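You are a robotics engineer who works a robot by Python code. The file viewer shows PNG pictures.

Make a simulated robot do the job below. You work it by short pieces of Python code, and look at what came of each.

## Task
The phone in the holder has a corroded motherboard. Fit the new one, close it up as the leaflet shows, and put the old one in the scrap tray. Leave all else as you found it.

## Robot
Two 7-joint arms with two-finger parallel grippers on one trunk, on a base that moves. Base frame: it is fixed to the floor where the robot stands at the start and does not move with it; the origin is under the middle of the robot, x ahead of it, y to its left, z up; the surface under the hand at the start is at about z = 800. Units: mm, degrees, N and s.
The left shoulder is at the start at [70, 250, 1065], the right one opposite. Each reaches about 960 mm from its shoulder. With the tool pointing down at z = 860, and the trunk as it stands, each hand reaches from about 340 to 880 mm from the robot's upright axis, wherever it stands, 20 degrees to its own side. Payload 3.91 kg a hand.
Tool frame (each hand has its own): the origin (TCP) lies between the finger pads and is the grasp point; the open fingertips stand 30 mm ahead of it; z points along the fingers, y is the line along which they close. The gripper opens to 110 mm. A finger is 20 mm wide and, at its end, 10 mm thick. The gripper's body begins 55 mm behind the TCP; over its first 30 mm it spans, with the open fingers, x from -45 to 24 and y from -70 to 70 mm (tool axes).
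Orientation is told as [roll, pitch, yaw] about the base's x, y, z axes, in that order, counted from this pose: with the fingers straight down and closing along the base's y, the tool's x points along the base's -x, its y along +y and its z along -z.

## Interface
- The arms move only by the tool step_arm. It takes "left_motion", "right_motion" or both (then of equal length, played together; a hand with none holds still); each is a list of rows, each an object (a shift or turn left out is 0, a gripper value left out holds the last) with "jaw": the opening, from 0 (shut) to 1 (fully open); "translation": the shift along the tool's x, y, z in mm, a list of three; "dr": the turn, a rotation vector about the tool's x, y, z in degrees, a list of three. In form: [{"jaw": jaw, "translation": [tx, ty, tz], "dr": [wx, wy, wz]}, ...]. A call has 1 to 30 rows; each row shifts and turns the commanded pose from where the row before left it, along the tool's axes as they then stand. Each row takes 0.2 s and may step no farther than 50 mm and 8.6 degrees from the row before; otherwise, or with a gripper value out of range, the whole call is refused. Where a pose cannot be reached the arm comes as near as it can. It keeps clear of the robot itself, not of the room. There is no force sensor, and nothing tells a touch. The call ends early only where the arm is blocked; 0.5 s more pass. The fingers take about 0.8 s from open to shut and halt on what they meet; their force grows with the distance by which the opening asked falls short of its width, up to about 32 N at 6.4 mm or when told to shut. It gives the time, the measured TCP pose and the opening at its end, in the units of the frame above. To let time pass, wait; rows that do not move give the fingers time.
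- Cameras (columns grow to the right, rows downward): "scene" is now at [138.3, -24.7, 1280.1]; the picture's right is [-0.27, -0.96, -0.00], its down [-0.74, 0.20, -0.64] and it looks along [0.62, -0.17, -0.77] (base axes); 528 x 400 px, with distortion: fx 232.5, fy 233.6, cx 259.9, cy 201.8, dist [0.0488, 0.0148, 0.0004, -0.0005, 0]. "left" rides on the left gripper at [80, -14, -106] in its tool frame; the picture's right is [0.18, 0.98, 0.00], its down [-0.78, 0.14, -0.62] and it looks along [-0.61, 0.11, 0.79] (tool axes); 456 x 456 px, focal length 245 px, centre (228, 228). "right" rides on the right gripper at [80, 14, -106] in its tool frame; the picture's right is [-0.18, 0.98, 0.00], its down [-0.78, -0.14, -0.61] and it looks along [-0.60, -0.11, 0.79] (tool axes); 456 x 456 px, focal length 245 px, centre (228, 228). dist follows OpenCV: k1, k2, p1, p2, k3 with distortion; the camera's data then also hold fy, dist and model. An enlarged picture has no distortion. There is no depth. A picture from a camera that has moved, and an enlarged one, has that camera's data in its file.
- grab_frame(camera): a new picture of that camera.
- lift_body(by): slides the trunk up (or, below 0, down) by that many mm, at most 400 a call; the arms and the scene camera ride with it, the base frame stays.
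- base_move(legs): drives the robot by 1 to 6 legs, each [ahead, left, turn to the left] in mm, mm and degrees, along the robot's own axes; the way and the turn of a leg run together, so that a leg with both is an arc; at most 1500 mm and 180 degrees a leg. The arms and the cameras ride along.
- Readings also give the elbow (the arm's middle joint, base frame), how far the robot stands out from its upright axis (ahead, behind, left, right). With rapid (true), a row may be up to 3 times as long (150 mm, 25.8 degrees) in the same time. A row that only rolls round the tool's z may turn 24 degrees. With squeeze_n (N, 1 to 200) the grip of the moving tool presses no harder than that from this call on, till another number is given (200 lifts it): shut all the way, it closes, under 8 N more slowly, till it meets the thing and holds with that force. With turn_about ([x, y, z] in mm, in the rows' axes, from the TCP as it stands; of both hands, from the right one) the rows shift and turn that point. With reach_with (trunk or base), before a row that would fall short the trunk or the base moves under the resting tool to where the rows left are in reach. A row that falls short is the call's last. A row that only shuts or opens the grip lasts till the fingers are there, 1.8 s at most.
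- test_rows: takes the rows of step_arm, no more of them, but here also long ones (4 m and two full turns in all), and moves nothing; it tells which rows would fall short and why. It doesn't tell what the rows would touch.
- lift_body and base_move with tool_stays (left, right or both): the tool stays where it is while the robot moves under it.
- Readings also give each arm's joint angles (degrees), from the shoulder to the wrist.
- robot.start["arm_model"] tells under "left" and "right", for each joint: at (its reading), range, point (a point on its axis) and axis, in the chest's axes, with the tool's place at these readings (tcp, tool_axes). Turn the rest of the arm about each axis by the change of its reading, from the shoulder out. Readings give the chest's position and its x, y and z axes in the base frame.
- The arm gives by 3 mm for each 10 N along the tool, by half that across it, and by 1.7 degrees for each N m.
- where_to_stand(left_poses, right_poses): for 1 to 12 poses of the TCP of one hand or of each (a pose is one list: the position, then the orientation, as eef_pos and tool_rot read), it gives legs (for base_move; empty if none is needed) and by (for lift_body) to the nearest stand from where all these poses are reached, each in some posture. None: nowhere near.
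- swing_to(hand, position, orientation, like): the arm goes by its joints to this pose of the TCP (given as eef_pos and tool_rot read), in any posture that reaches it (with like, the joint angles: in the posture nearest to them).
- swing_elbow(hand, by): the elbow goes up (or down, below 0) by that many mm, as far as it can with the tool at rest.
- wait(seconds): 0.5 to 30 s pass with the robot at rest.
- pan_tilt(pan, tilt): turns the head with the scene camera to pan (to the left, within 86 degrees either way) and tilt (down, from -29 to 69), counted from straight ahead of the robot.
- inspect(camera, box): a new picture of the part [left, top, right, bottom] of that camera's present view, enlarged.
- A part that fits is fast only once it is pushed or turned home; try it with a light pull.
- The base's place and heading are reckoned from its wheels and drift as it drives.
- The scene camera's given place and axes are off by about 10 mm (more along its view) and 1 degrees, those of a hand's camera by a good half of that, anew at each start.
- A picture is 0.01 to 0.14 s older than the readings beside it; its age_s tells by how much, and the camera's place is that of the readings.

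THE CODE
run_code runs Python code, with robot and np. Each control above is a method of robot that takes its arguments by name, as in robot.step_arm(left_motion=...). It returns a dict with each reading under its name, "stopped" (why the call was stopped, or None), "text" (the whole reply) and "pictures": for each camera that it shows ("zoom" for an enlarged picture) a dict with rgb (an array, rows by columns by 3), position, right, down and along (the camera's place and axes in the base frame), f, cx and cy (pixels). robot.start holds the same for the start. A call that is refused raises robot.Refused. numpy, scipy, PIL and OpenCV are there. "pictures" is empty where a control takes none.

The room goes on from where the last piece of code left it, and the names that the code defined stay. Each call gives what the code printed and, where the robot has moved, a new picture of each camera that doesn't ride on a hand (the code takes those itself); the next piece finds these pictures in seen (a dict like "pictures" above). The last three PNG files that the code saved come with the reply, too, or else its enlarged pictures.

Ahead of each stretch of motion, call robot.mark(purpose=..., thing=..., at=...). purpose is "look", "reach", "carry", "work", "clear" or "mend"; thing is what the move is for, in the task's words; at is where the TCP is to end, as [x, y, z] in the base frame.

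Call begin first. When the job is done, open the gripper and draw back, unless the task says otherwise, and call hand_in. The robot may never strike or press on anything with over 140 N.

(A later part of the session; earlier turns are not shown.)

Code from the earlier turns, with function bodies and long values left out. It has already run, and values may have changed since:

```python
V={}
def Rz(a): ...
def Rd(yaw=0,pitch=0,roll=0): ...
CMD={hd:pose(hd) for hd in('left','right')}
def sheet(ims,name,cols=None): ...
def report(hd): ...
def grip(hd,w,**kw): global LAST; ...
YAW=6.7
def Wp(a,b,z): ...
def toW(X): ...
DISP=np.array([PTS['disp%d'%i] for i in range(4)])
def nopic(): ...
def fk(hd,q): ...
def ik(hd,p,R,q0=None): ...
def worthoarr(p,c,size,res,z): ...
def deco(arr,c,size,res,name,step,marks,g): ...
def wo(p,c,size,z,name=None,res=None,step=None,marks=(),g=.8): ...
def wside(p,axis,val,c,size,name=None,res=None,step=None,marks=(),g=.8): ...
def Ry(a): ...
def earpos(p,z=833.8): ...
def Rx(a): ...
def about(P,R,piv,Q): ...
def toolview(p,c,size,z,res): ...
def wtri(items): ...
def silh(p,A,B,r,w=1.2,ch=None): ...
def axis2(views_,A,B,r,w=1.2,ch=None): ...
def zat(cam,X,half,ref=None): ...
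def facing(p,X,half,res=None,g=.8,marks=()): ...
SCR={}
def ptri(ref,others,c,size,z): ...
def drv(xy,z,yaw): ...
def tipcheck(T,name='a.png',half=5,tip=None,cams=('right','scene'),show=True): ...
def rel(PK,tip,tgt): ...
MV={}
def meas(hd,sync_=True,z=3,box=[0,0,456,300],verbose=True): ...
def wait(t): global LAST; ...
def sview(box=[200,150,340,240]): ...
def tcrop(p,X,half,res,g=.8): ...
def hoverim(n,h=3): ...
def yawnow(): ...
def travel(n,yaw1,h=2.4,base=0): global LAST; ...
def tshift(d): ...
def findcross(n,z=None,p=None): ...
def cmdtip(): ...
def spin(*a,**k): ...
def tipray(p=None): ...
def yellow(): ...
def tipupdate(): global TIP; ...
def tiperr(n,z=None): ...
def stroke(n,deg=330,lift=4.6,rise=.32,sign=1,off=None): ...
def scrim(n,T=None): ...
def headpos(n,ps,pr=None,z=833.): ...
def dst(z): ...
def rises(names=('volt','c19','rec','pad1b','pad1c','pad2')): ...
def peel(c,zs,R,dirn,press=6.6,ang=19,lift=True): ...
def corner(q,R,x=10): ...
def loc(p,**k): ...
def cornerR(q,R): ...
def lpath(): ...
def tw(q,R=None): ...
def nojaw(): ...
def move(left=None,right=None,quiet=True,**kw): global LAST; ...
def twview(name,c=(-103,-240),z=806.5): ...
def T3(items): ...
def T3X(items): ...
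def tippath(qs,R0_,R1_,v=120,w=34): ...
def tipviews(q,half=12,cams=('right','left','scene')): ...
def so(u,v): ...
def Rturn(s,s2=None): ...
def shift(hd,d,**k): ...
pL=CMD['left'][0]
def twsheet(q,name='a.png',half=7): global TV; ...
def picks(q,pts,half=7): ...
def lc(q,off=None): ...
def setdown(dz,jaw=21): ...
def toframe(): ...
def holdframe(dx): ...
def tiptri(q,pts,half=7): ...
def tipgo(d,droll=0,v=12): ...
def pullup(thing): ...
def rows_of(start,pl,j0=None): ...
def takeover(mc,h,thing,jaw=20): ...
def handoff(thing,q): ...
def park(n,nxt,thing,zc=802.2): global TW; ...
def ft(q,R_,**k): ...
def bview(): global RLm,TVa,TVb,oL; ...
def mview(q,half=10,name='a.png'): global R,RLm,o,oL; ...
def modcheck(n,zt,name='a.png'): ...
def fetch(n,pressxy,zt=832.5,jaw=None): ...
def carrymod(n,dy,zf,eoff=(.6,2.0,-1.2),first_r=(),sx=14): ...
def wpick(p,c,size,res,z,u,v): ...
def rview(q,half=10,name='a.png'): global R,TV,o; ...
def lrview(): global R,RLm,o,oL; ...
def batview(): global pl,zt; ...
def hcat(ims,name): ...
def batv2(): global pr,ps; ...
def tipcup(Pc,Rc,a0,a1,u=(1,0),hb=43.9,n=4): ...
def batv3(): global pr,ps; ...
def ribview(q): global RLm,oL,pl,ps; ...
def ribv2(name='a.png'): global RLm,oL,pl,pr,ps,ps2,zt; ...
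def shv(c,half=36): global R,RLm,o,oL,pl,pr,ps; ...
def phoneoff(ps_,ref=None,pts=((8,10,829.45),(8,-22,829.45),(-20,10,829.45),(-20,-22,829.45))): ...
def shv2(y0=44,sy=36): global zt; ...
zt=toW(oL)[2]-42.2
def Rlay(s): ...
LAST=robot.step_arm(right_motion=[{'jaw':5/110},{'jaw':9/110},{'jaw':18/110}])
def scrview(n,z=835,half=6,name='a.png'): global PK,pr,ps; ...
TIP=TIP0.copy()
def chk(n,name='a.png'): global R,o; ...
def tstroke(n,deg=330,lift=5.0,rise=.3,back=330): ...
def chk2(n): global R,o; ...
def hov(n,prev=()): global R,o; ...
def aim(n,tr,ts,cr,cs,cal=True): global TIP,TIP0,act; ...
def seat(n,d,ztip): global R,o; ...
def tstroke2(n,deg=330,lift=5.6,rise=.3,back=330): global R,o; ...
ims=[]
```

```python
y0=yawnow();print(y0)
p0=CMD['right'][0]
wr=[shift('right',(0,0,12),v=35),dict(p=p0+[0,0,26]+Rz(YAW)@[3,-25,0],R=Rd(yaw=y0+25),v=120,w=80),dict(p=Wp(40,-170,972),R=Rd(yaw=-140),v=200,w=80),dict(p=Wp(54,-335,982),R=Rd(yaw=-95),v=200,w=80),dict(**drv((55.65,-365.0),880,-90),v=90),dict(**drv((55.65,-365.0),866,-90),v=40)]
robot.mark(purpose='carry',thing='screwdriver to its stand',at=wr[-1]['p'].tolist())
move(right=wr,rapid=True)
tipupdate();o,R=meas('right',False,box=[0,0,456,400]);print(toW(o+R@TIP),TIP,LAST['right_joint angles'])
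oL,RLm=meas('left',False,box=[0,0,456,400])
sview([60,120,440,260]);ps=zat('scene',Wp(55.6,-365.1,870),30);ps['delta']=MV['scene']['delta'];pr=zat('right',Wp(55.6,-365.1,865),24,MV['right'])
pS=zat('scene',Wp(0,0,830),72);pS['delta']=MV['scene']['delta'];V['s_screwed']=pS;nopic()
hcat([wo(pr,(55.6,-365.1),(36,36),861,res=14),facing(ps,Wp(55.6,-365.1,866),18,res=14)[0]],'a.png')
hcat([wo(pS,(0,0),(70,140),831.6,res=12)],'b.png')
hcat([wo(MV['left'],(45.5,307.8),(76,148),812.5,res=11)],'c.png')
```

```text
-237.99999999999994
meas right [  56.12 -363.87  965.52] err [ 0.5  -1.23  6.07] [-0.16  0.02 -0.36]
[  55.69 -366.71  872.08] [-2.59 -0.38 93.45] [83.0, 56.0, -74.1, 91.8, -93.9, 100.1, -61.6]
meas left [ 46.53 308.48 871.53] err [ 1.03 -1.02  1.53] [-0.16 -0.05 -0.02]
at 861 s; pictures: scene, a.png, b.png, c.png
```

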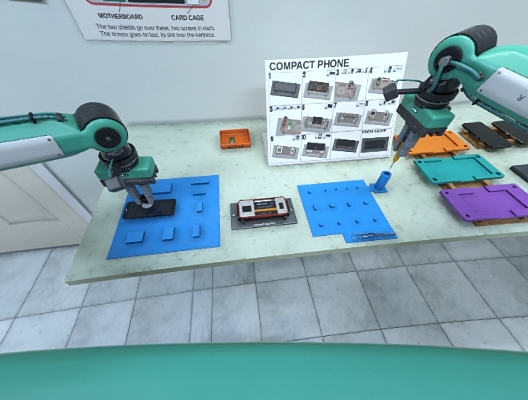

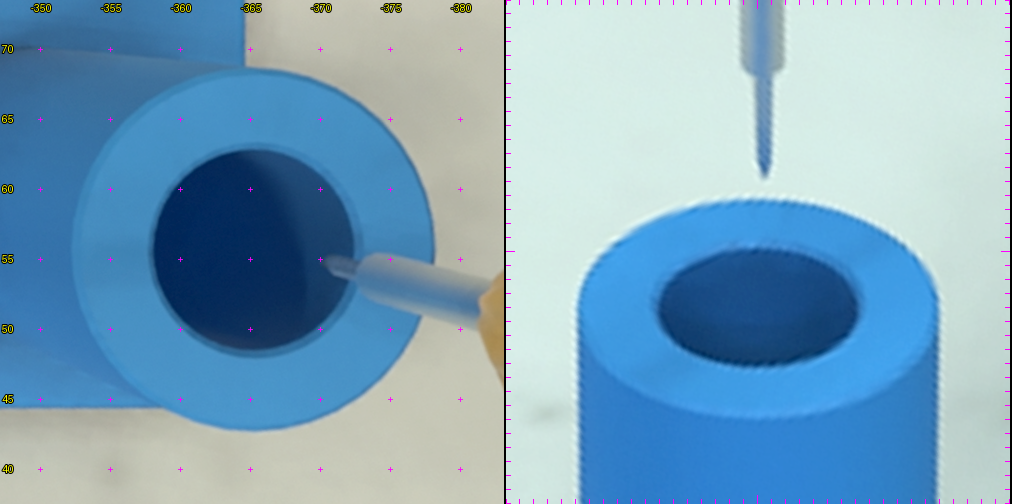

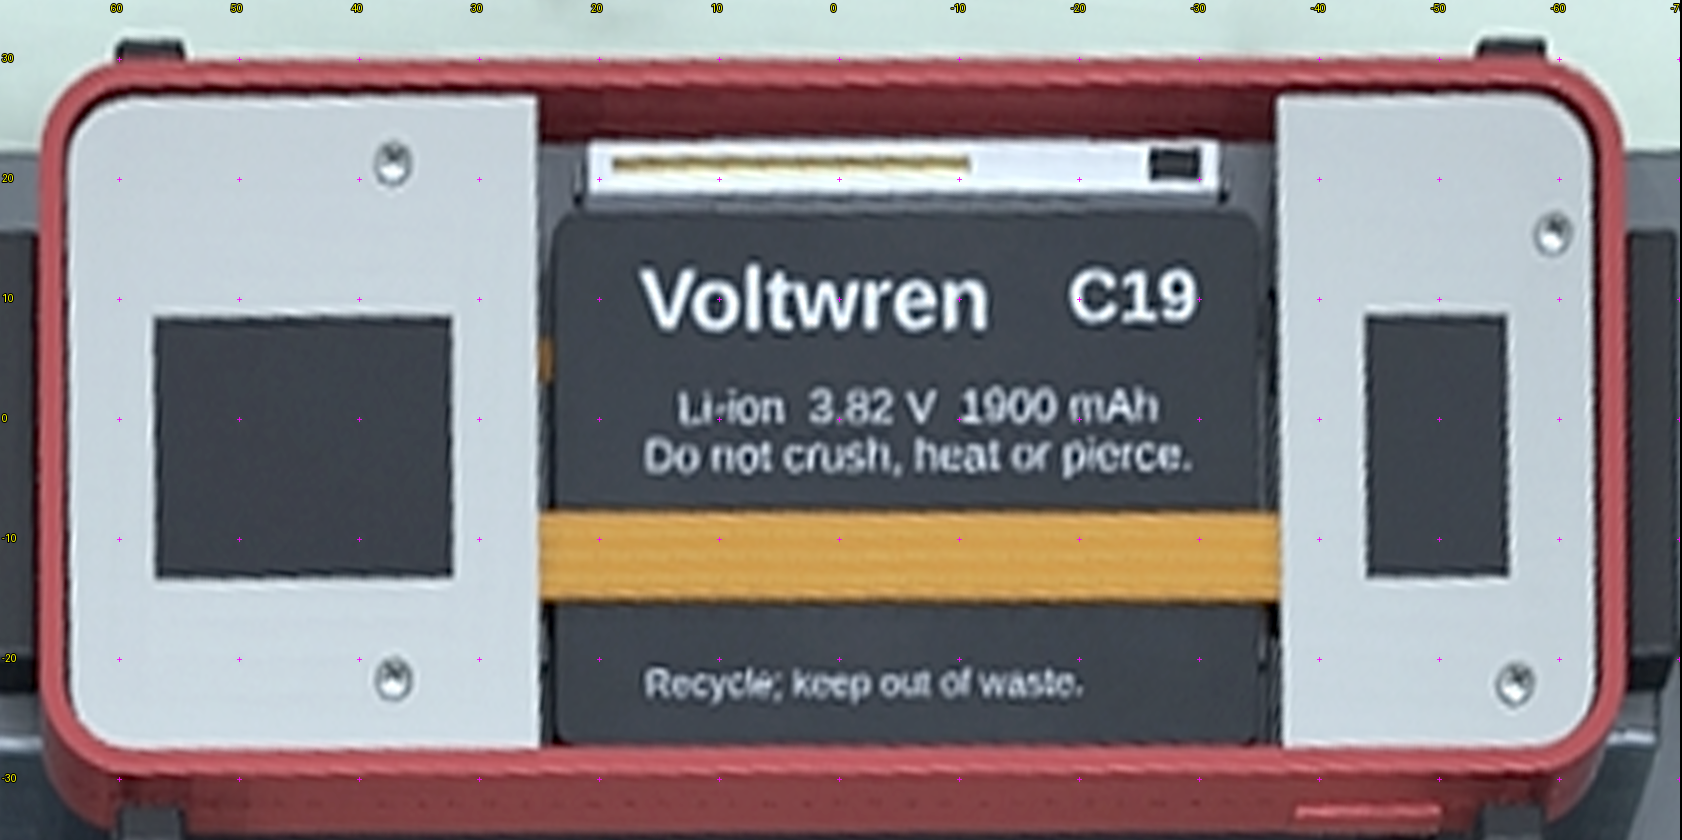

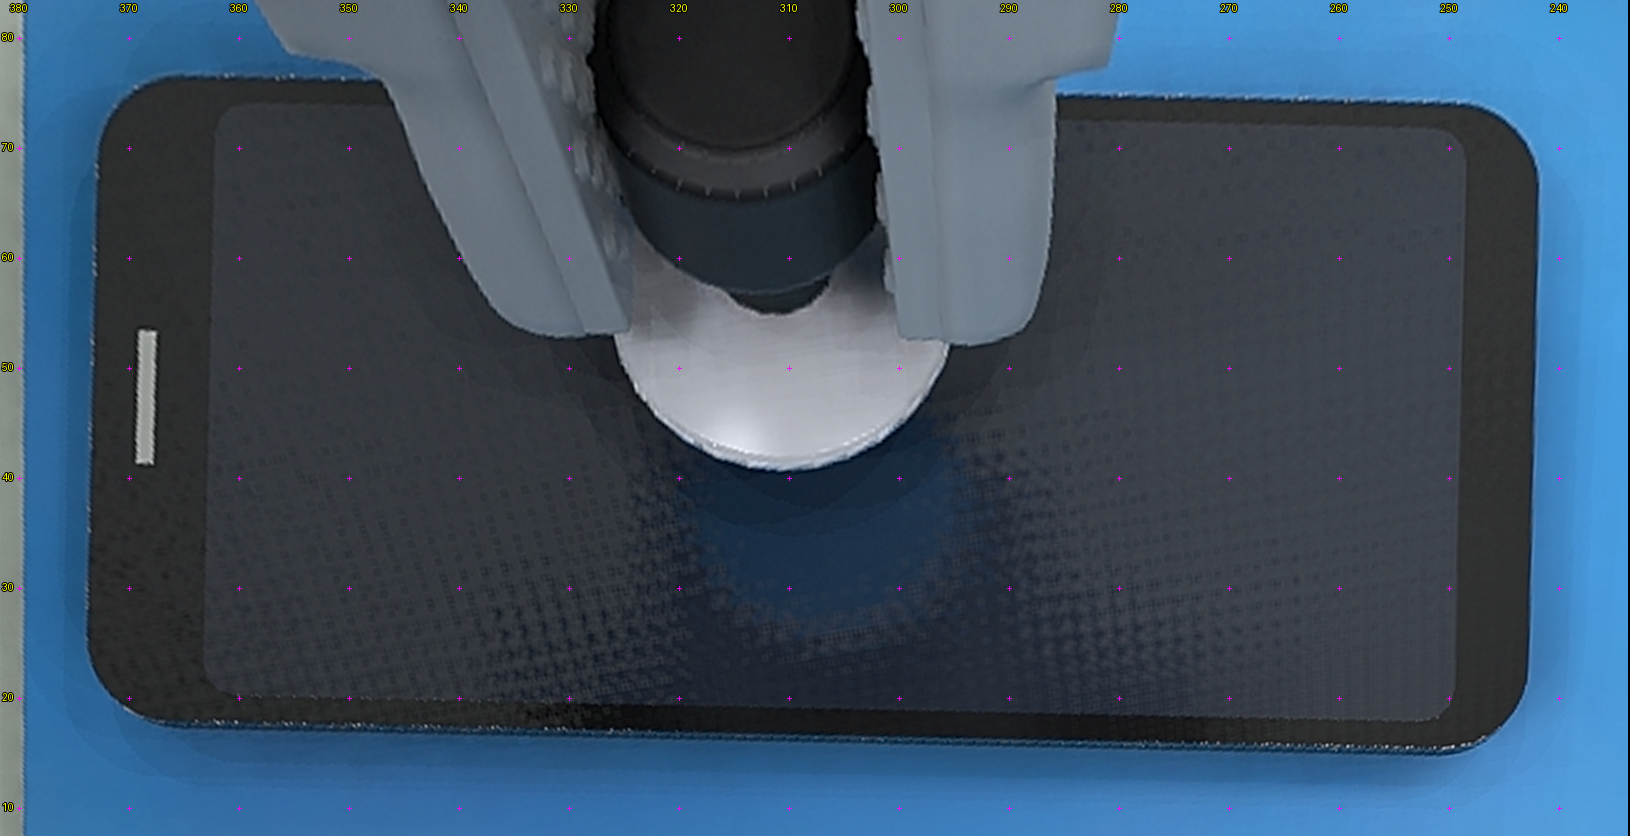

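```python
robot.mark(purpose='carry',thing='screwdriver into its stand; cup onto the screen',at=shift('right',(-.3,-.7,-67.5))['p'].tolist())
move(right=[shift('right',(-.3,-.7,-10),v=45),shift('right',(-.3,-.7,-58),v=60),shift('right',(-.3,-.7,-67.3),v=25)],left=[shift('left',(-.6,-.6,-12),v=22),shift('left',(-.6,-.6,-20),v=9)])
o,R=meas('right',False,box=[0,0,456,400]);oL,RLm=meas('left',False,box=[0,0,456,400])
sview([60,120,440,260]);ps=zat('scene',Wp(55.6,-365.1,880),50);ps['delta']=MV['scene']['delta'];nopic()
hcat([facing(ps,Wp(55.6,-365.1,876),40,res=7)[0]],'a.png')
hcat([wo(MV['left'],(45.5,307.8),(76,148),812.5,res=11)],'c.png');V['l_scr_on']=MV['left']
```

```text
meas right [  55.88 -363.92  898.22] err [ 0.56 -0.59  6.07] [-0.14  0.03  0.12]
meas left [ 45.06 307.38 853.95] err [ 0.16 -1.52  3.95] [-0.05 -0.25  0.05]
at 864 s; pictures: scene, z.png, a.png, c.png
```

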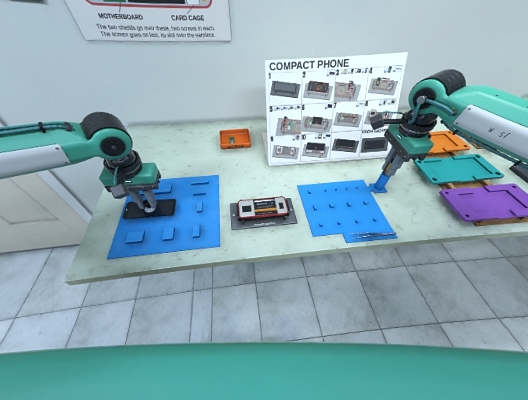

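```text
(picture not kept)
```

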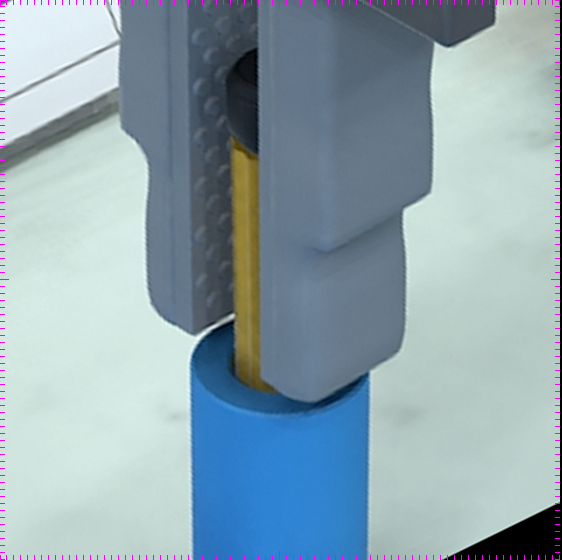

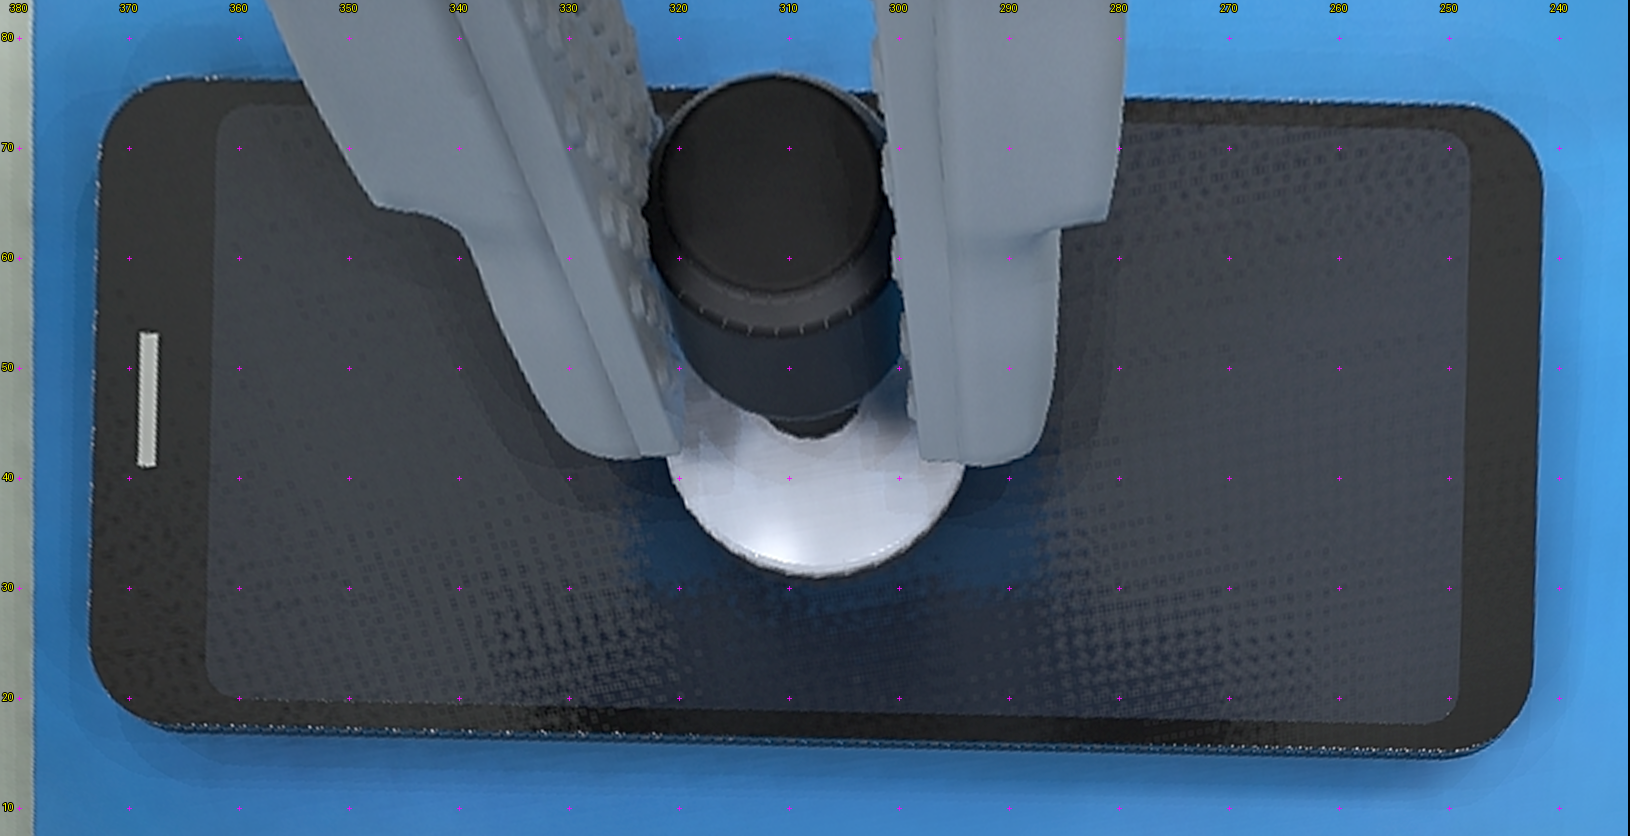

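```python
robot.mark(purpose='clear',thing='screwdriver',at=shift('right',(0,0,60))['p'].tolist())
grip('right',34)
robot.mark(purpose='carry',thing='screen',at=shift('left',(0,0,18))['p'].tolist())
move(right=[shift('right',(0,0,55),v=70),shift('right',(-50,10,85),v=110)],left=[shift('left',(0,0,-.7),t=.2),shift('left',(0,0,18),v=22)])
oL,RLm=meas('left',False,box=[0,0,456,400])
sview([60,120,440,260]);ps=zat('scene',Wp(55.6,-365.1,880),50);ps['delta']=MV['scene']['delta'];ps2=zat('scene',Wp(45,307,825),80);ps2['delta']=MV['scene']['delta'];nopic()
hcat([facing(ps,Wp(55.6,-365.1,876),45,res=6)[0],facing(ps2,Wp(45,307,825),70,res=5)[0]],'a.png')
pS=zat('scene',Wp(0,0,830),72);pS['delta']=MV['scene']['delta'];print(phoneoff(pS));nopic()
print(DISP)
```

```text
right at [ 620.52 -583.17  896.96] rpy [  0.37  -0.06 -83.08] err [-0.12 -1.07  4.81] [-0.01 -0.37  0.22] | read-cam [0.24 1.07 0.01] w 33.4 q [77, 56, -76, 92, -97, 93, -62]
meas left [ 45.29 307.14 868.43] err [ 0.39 -1.76  0.43] [-0.03 -0.1   0.09]
[[0.08 0.51 0.99]
 [0.14 0.46 0.98]
 [0.08 0.45 0.97]
 [0.04 0.37 0.98]]
[[ 543.76 -169.46  833.77]
 [ 556.58 -282.7   834.77]
 [ 503.35 -289.13  834.26]
 [ 490.09 -175.82  833.7 ]]
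at 866 s; pictures: scene, a.png, z.png
```

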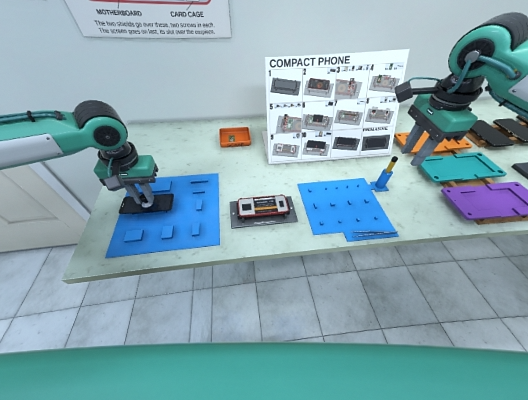

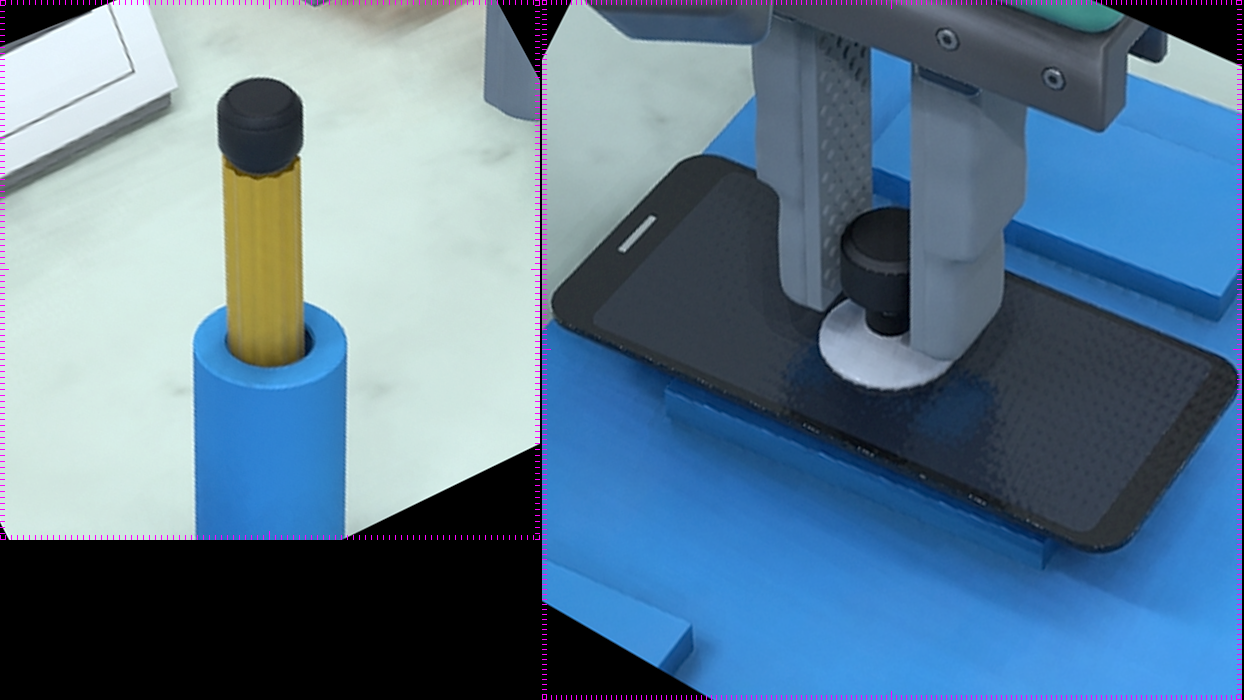

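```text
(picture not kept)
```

```python
R0s=Rd(yaw=0)
g=np.array([-.4,.4,881.0])+[-.3,1.6,-.5]
wl=[dict(p=Wp(42,280,888),v=100),dict(p=Wp(8,70,899),R=R0s,v=180),dict(p=Wp(g[0],g[1]+6,895),v=120),dict(p=Wp(g[0],g[1],889),v=45),dict(p=Wp(*g),v=20)]
robot.mark(purpose='carry',thing='screen',at=wl[-1]['p'].tolist())
move(left=wl)
HB=41.6
def scv(z=None):
    global oL,RLm,pS,pL,zt
    oL,RLm=meas('left',False,box=[0,0,456,400]);sview([200,140,340,260]);zt=toW(oL)[2]-HB if z is None else z;print(zt)
    pS=zat('scene',Wp(0,0,833),72);pS['delta']=MV['scene']['delta'];pL=MV['left'];nopic()
    sheet([wo(pL,(0,0),(72,144),zt,res=11),wo(pS,(0,0),(72,144),zt,res=11)],'a.png',cols=1)
scv()
```

```text
meas left [  0.43  -0.19 882.32] err [ 1.13 -2.19  1.82] [-0.1  -0.27 -0.06]
840.7192756680278
at 870 s; pictures: scene, z.png, a.png
```

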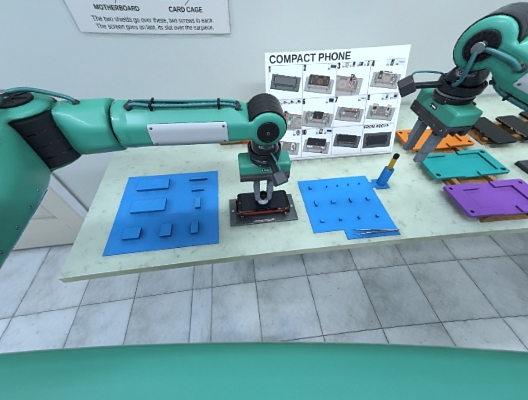

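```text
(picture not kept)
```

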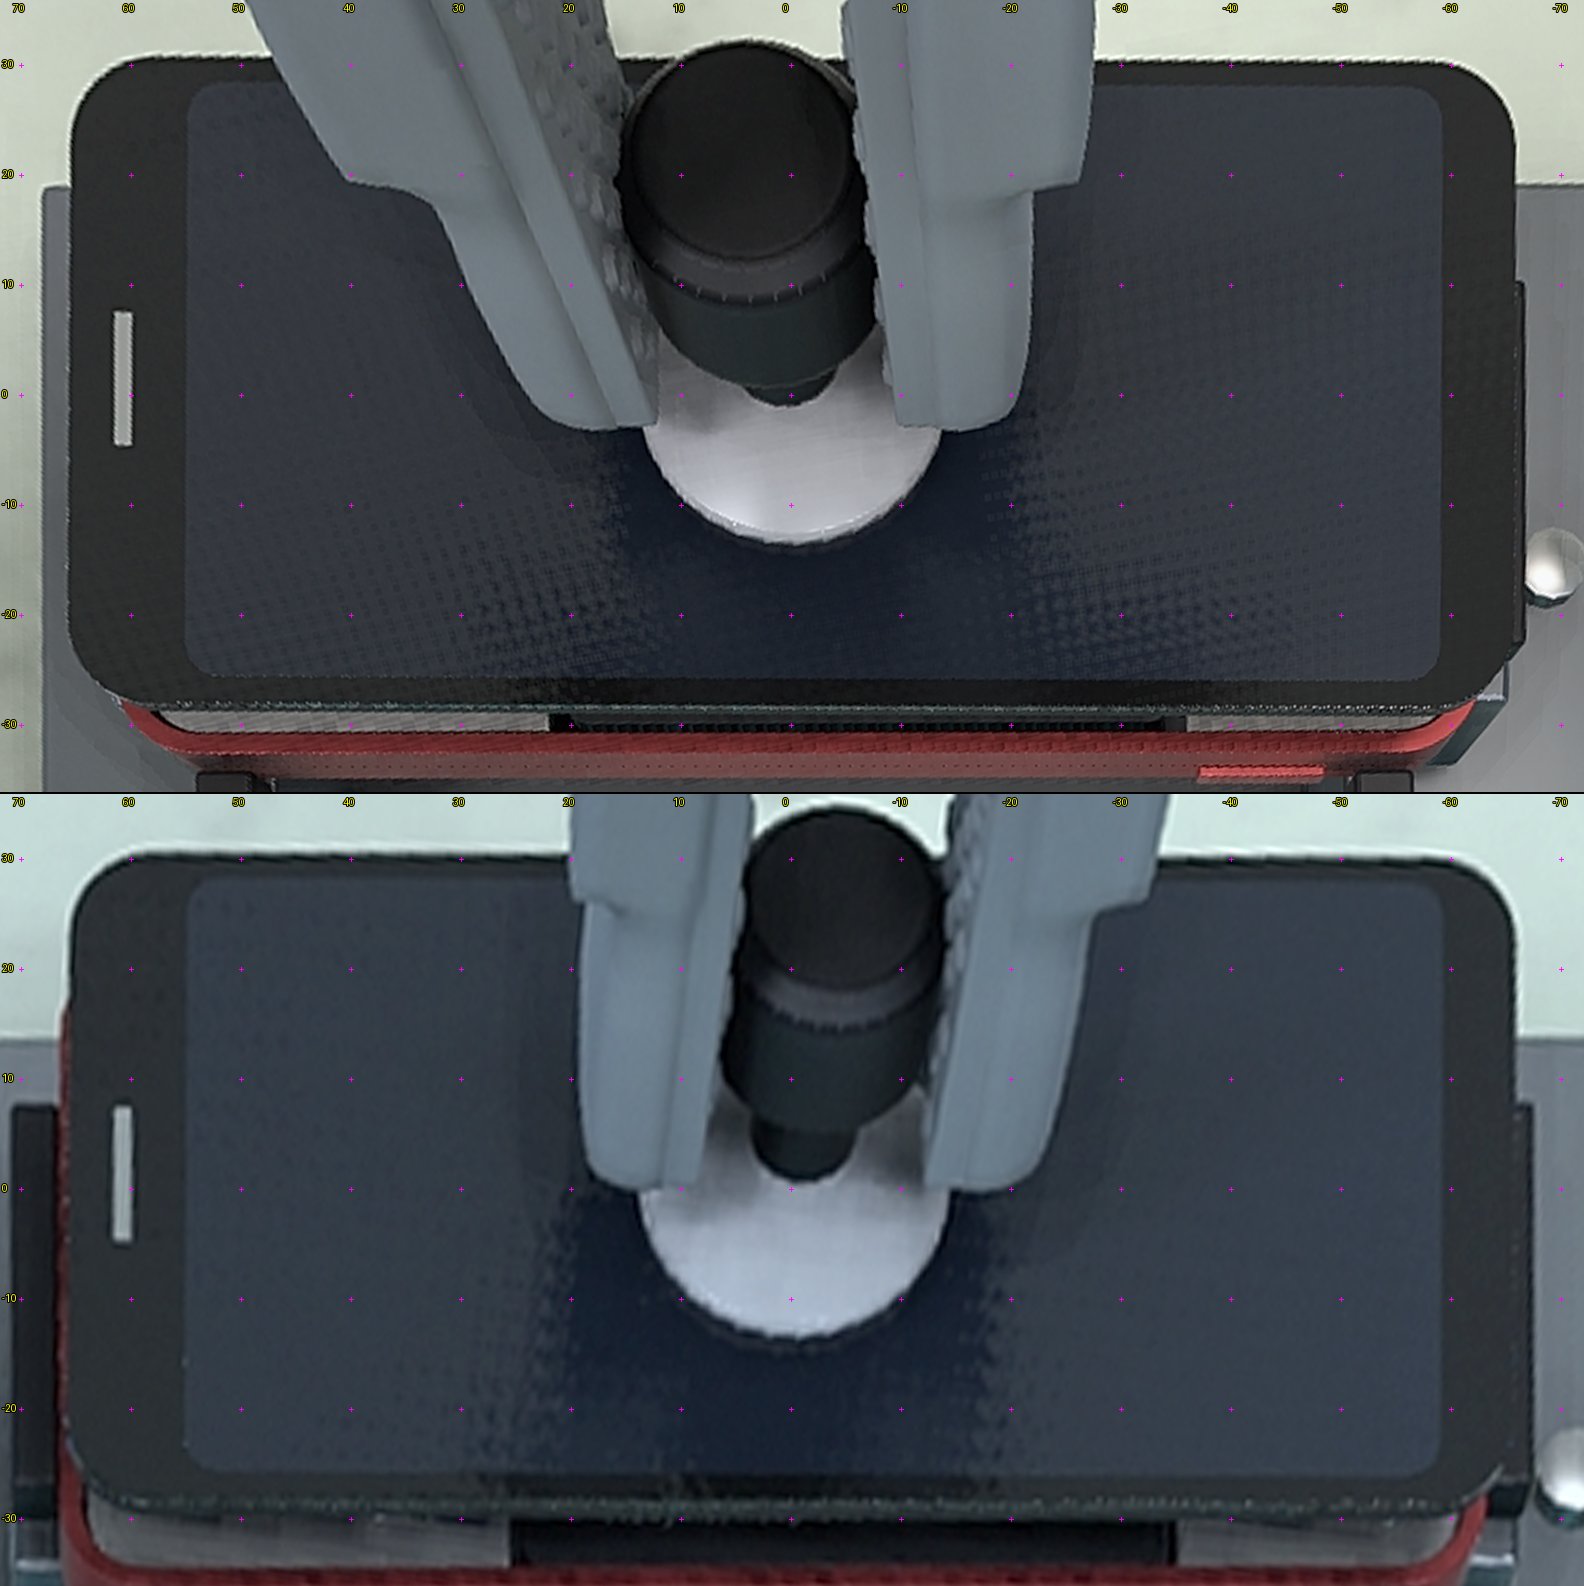

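```python
robot.mark(purpose='carry',thing='screen',at=shift('left',(-.8,.7,-5.2))['p'].tolist())
R1s=Rz(.3)@CMD['left'][1]
move(left=[shift('left',(-.8,.75,-2.5),R=R1s,v=10),shift('left',(-.8,.75,-5.2),v=9)])
scv()
def corners(z,name='b.png'):
    ims=[]
    for c in ((-24,60),(-24,-60),(24,60),(24,-60)):
        q=Wp(*c,833);p1=zat('left',q,12,MV['left']);p2=zat('scene',q,14);p2['delta']=MV['scene']['delta']
        ims+=[wo(p1,c,(18,18),z,res=22,g=.65),wo(p2,c,(18,18),z,res=22,g=.65)]
    nopic();sheet([ims[i] for i in (4,5,6,7,0,1,2,3)],name,cols=4)
corners(831.8)
```

```text
meas left [ -0.69   0.36 876.92] err [ 0.81 -2.39  1.62] [-0.07 -0.25  0.12]
835.318720259058
at 871 s; pictures: scene, a.png, z.png, b.png
```

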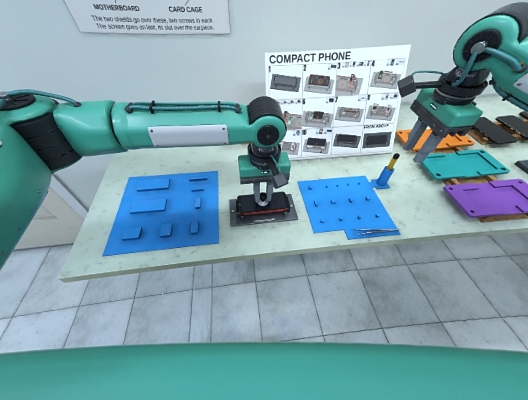

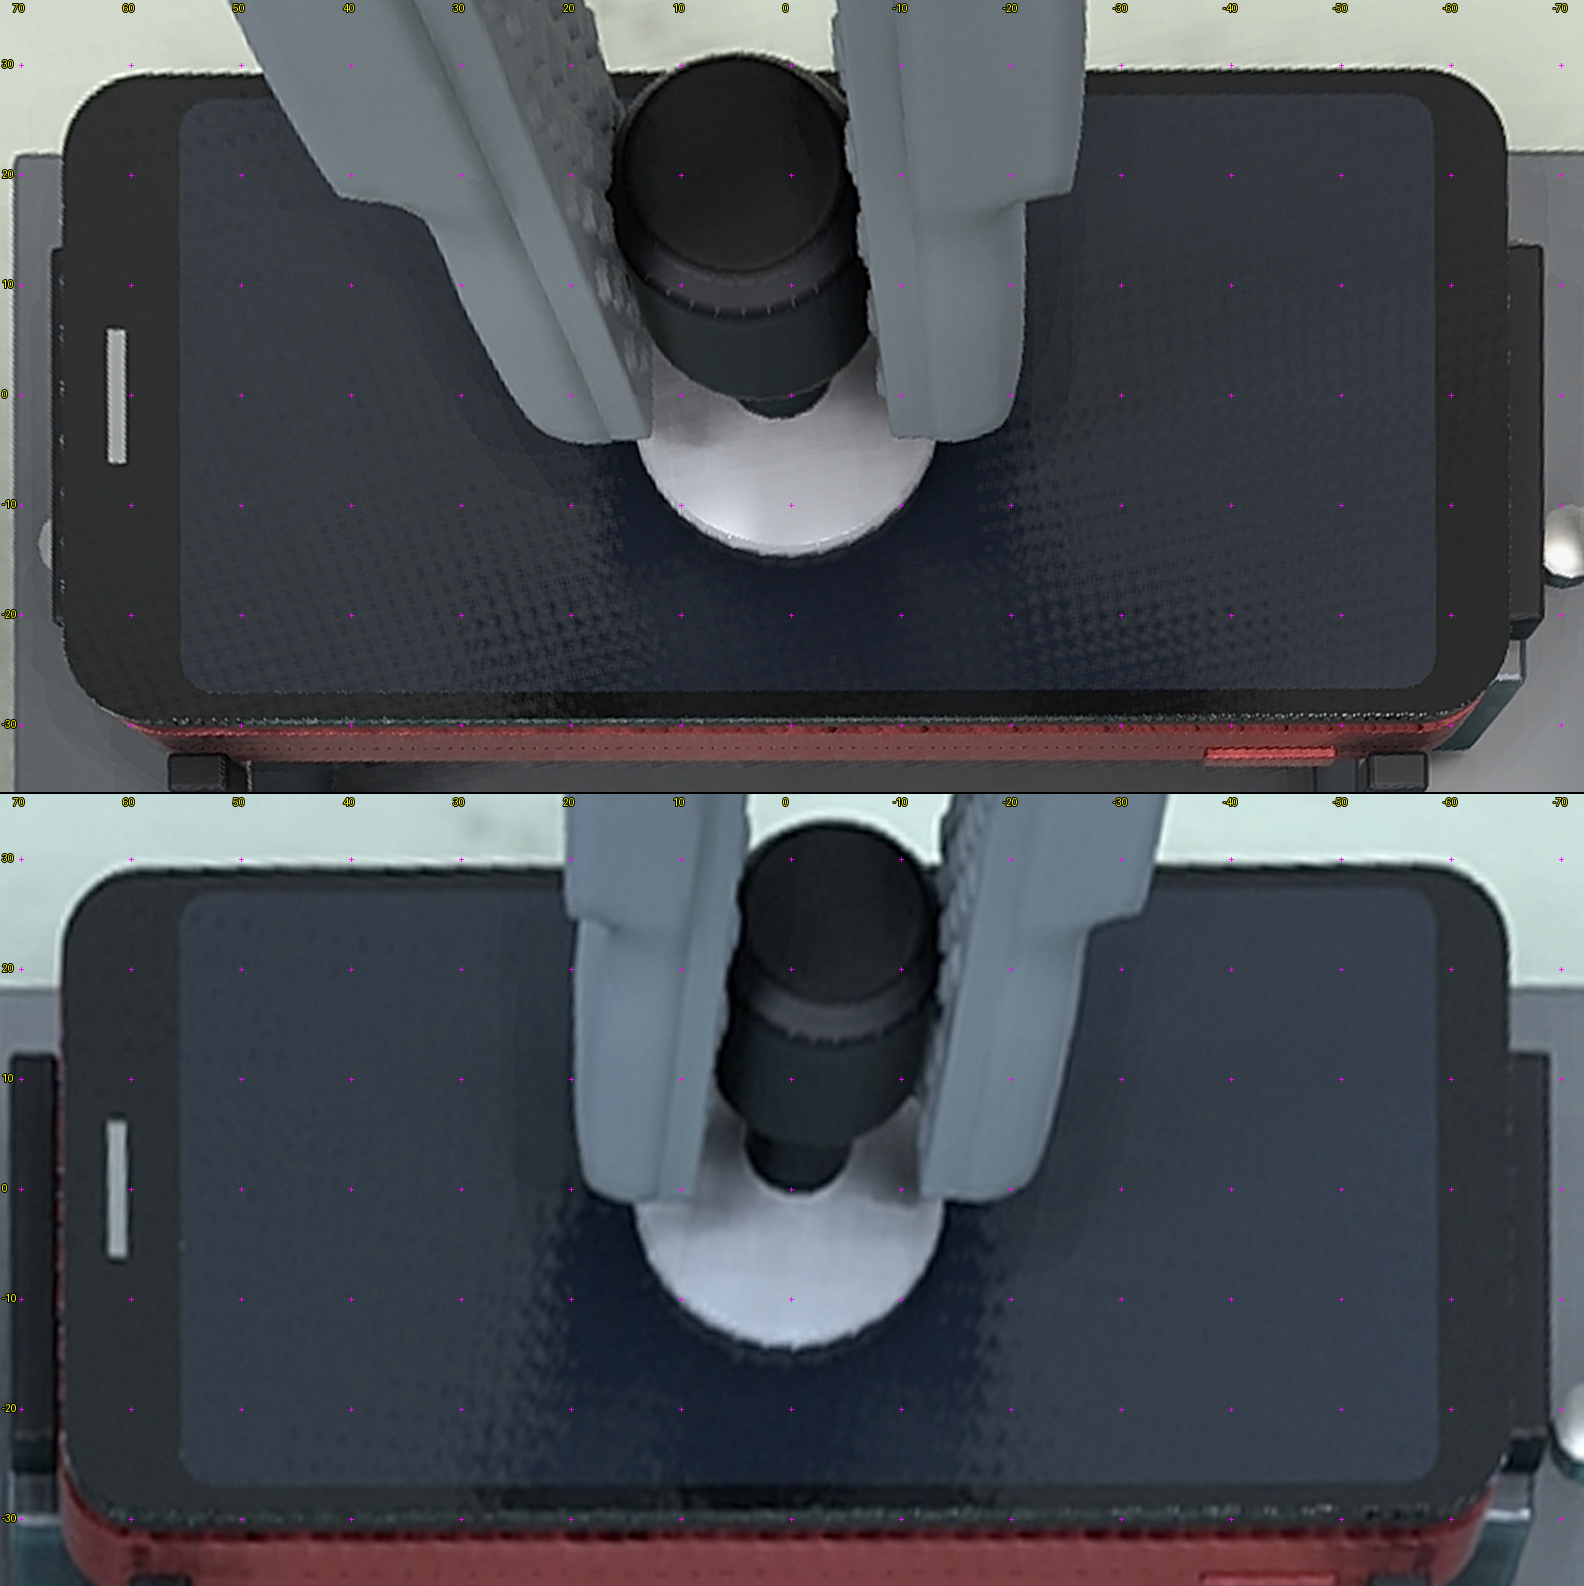

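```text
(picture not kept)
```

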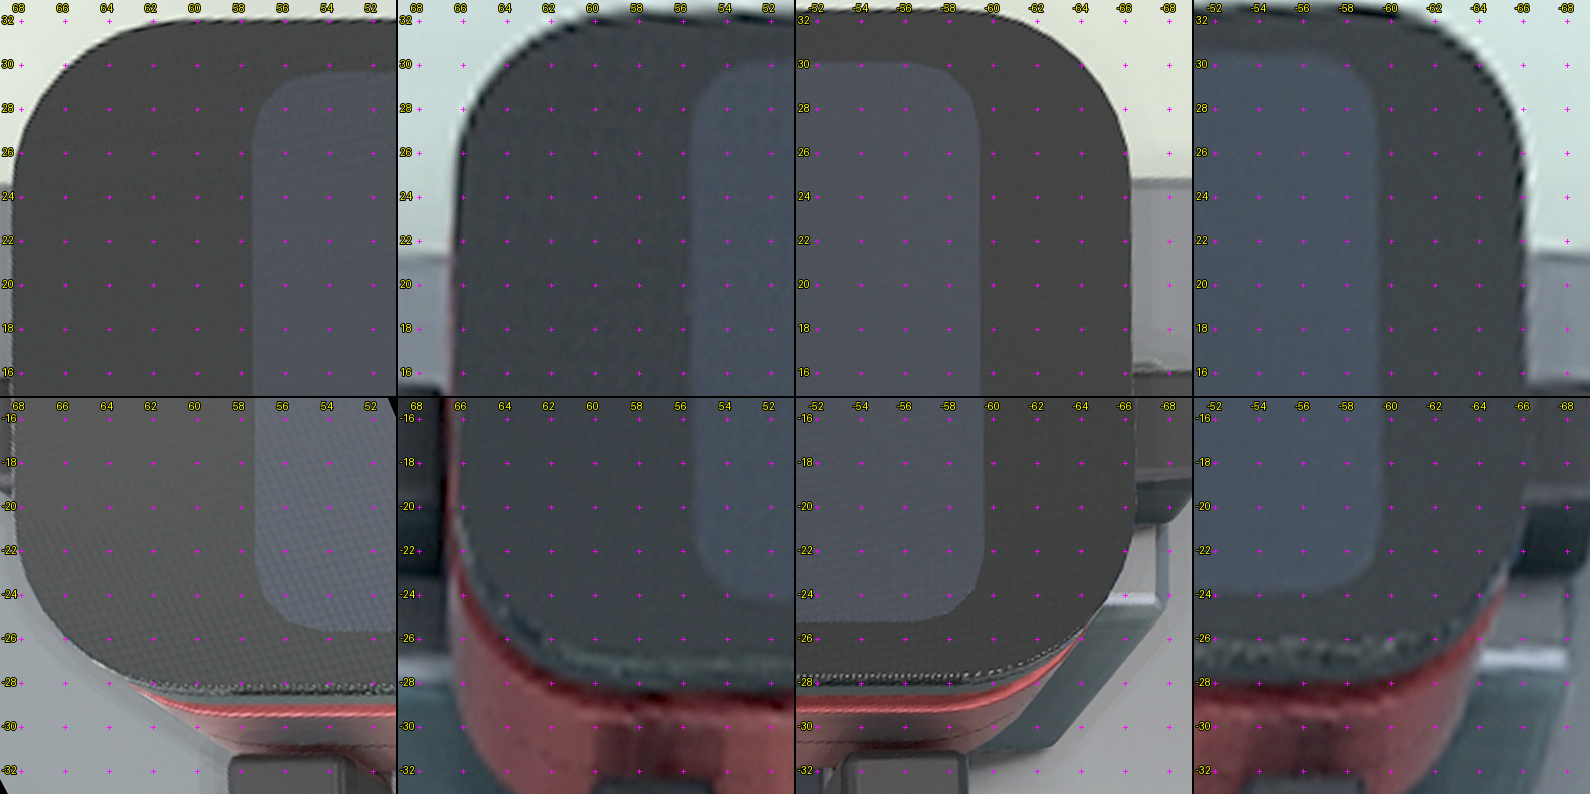

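```python
robot.mark(purpose='work',thing='screen',at=shift('left',(.3,0,-5))['p'].tolist())
move(left=[shift('left',(.35,0,-.6),t=.2),shift('left',(.35,0,-5.0),v=8)])
scv(834.0);corners(831.8)
```

```text
meas left [ -0.7    0.55 875.37] err [ 0.45 -2.2   5.07] [-0.15 -0.36  0.14]
834.0
at 872 s; pictures: scene, a.png, z.png, b.png
```

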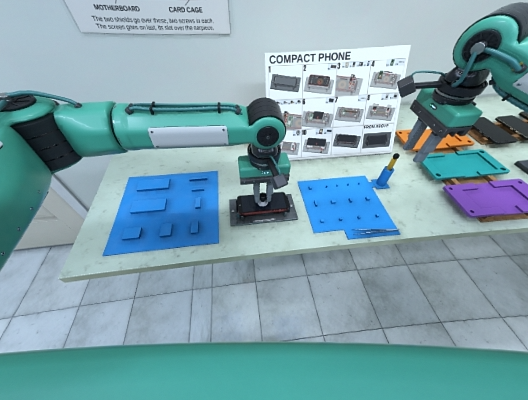

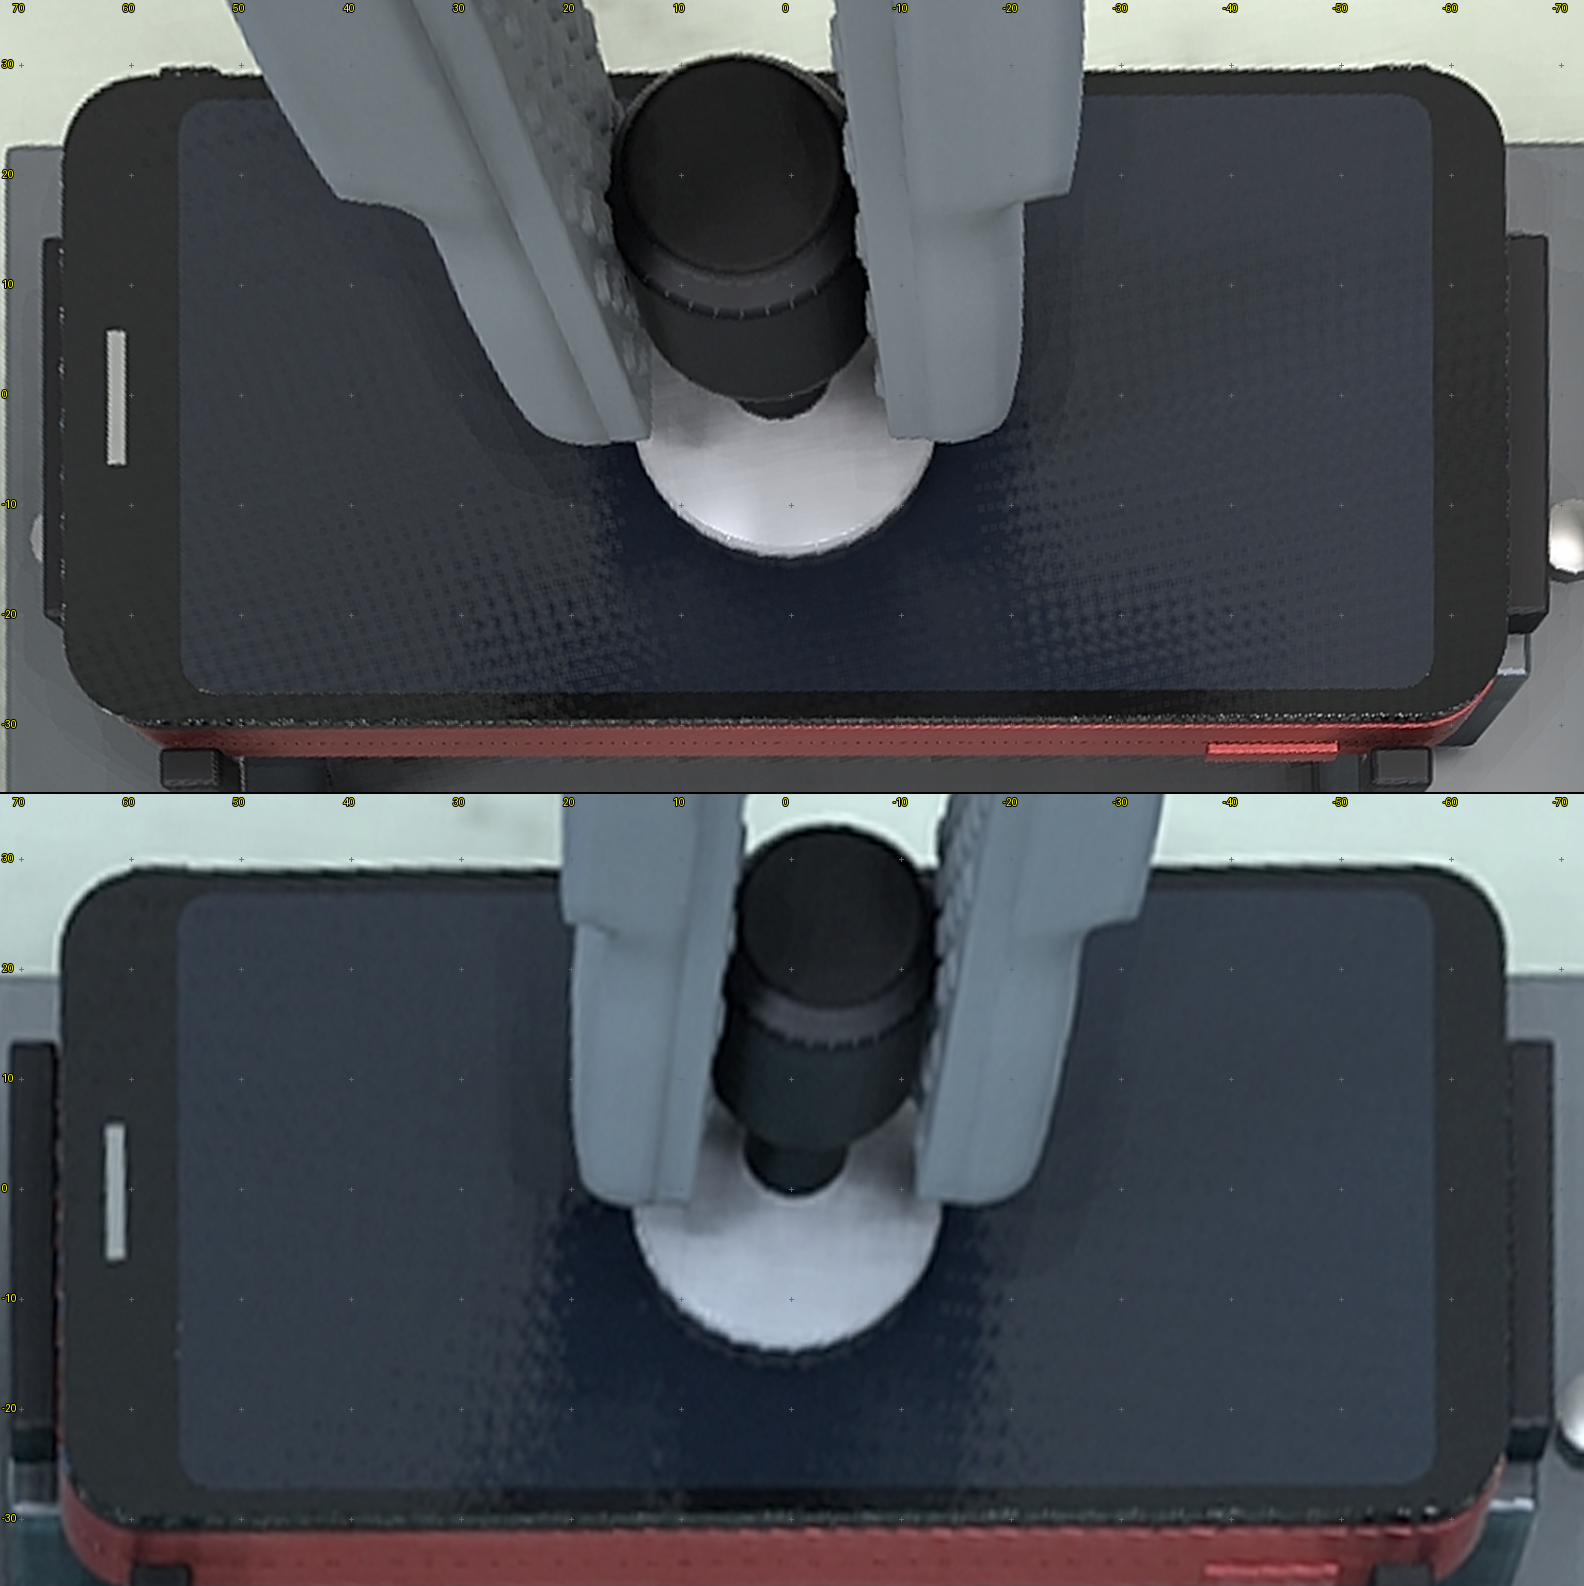

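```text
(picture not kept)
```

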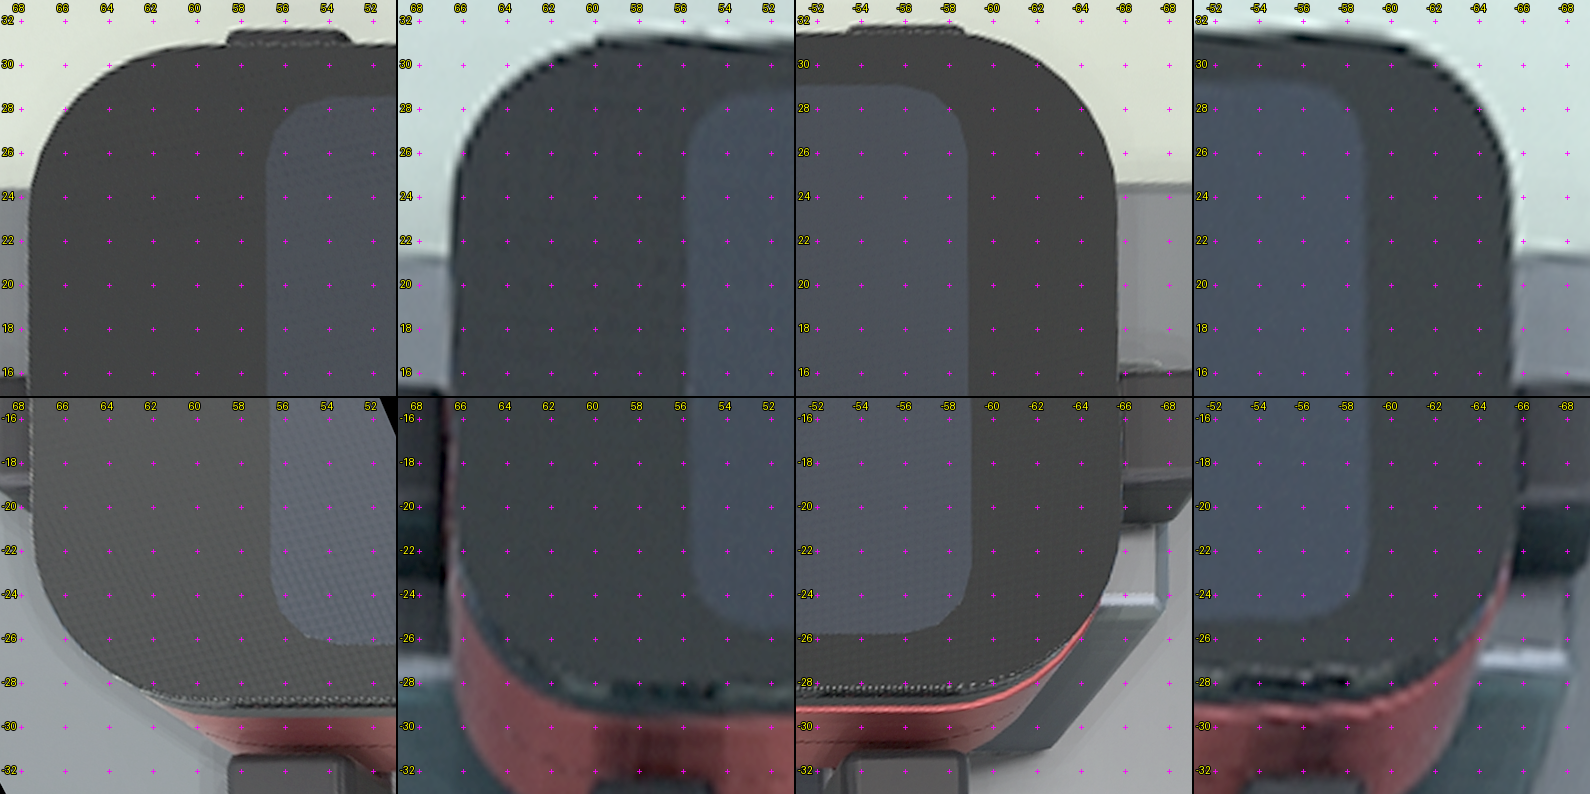

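```python
robot.mark(purpose='work',thing='screen: press home and try',at=shift('left',(0,0,4.8))['p'].tolist())
move(left=[shift('left',(0,0,-2.6),v=10),dict(p=shift('left',(0,0,-2.6))['p'],t=.4),shift('left',(0,0,4.7),v=12)])
scv()
q=Wp(0,-45,830);p2=zat('scene',Wp(-30,0,830),72);p2['delta']=MV['scene']['delta'];nopic()
sheet([wside(p2,'x',-29.6,(830,0),(22,144),res=11),wside(V['s3'],'x',-29.6,(830,0),(22,144),res=11),wside(MV['left'],'x',-29.6,(830,0),(22,144),res=11)],'b.png',cols=1)
```

```text
meas left [ -0.64   0.59 876.49] err [ 0.51 -2.16  1.49] [-0.05 -0.27  0.13]
834.88527649423
at 874 s; pictures: scene, a.png, z.png, b.png
```

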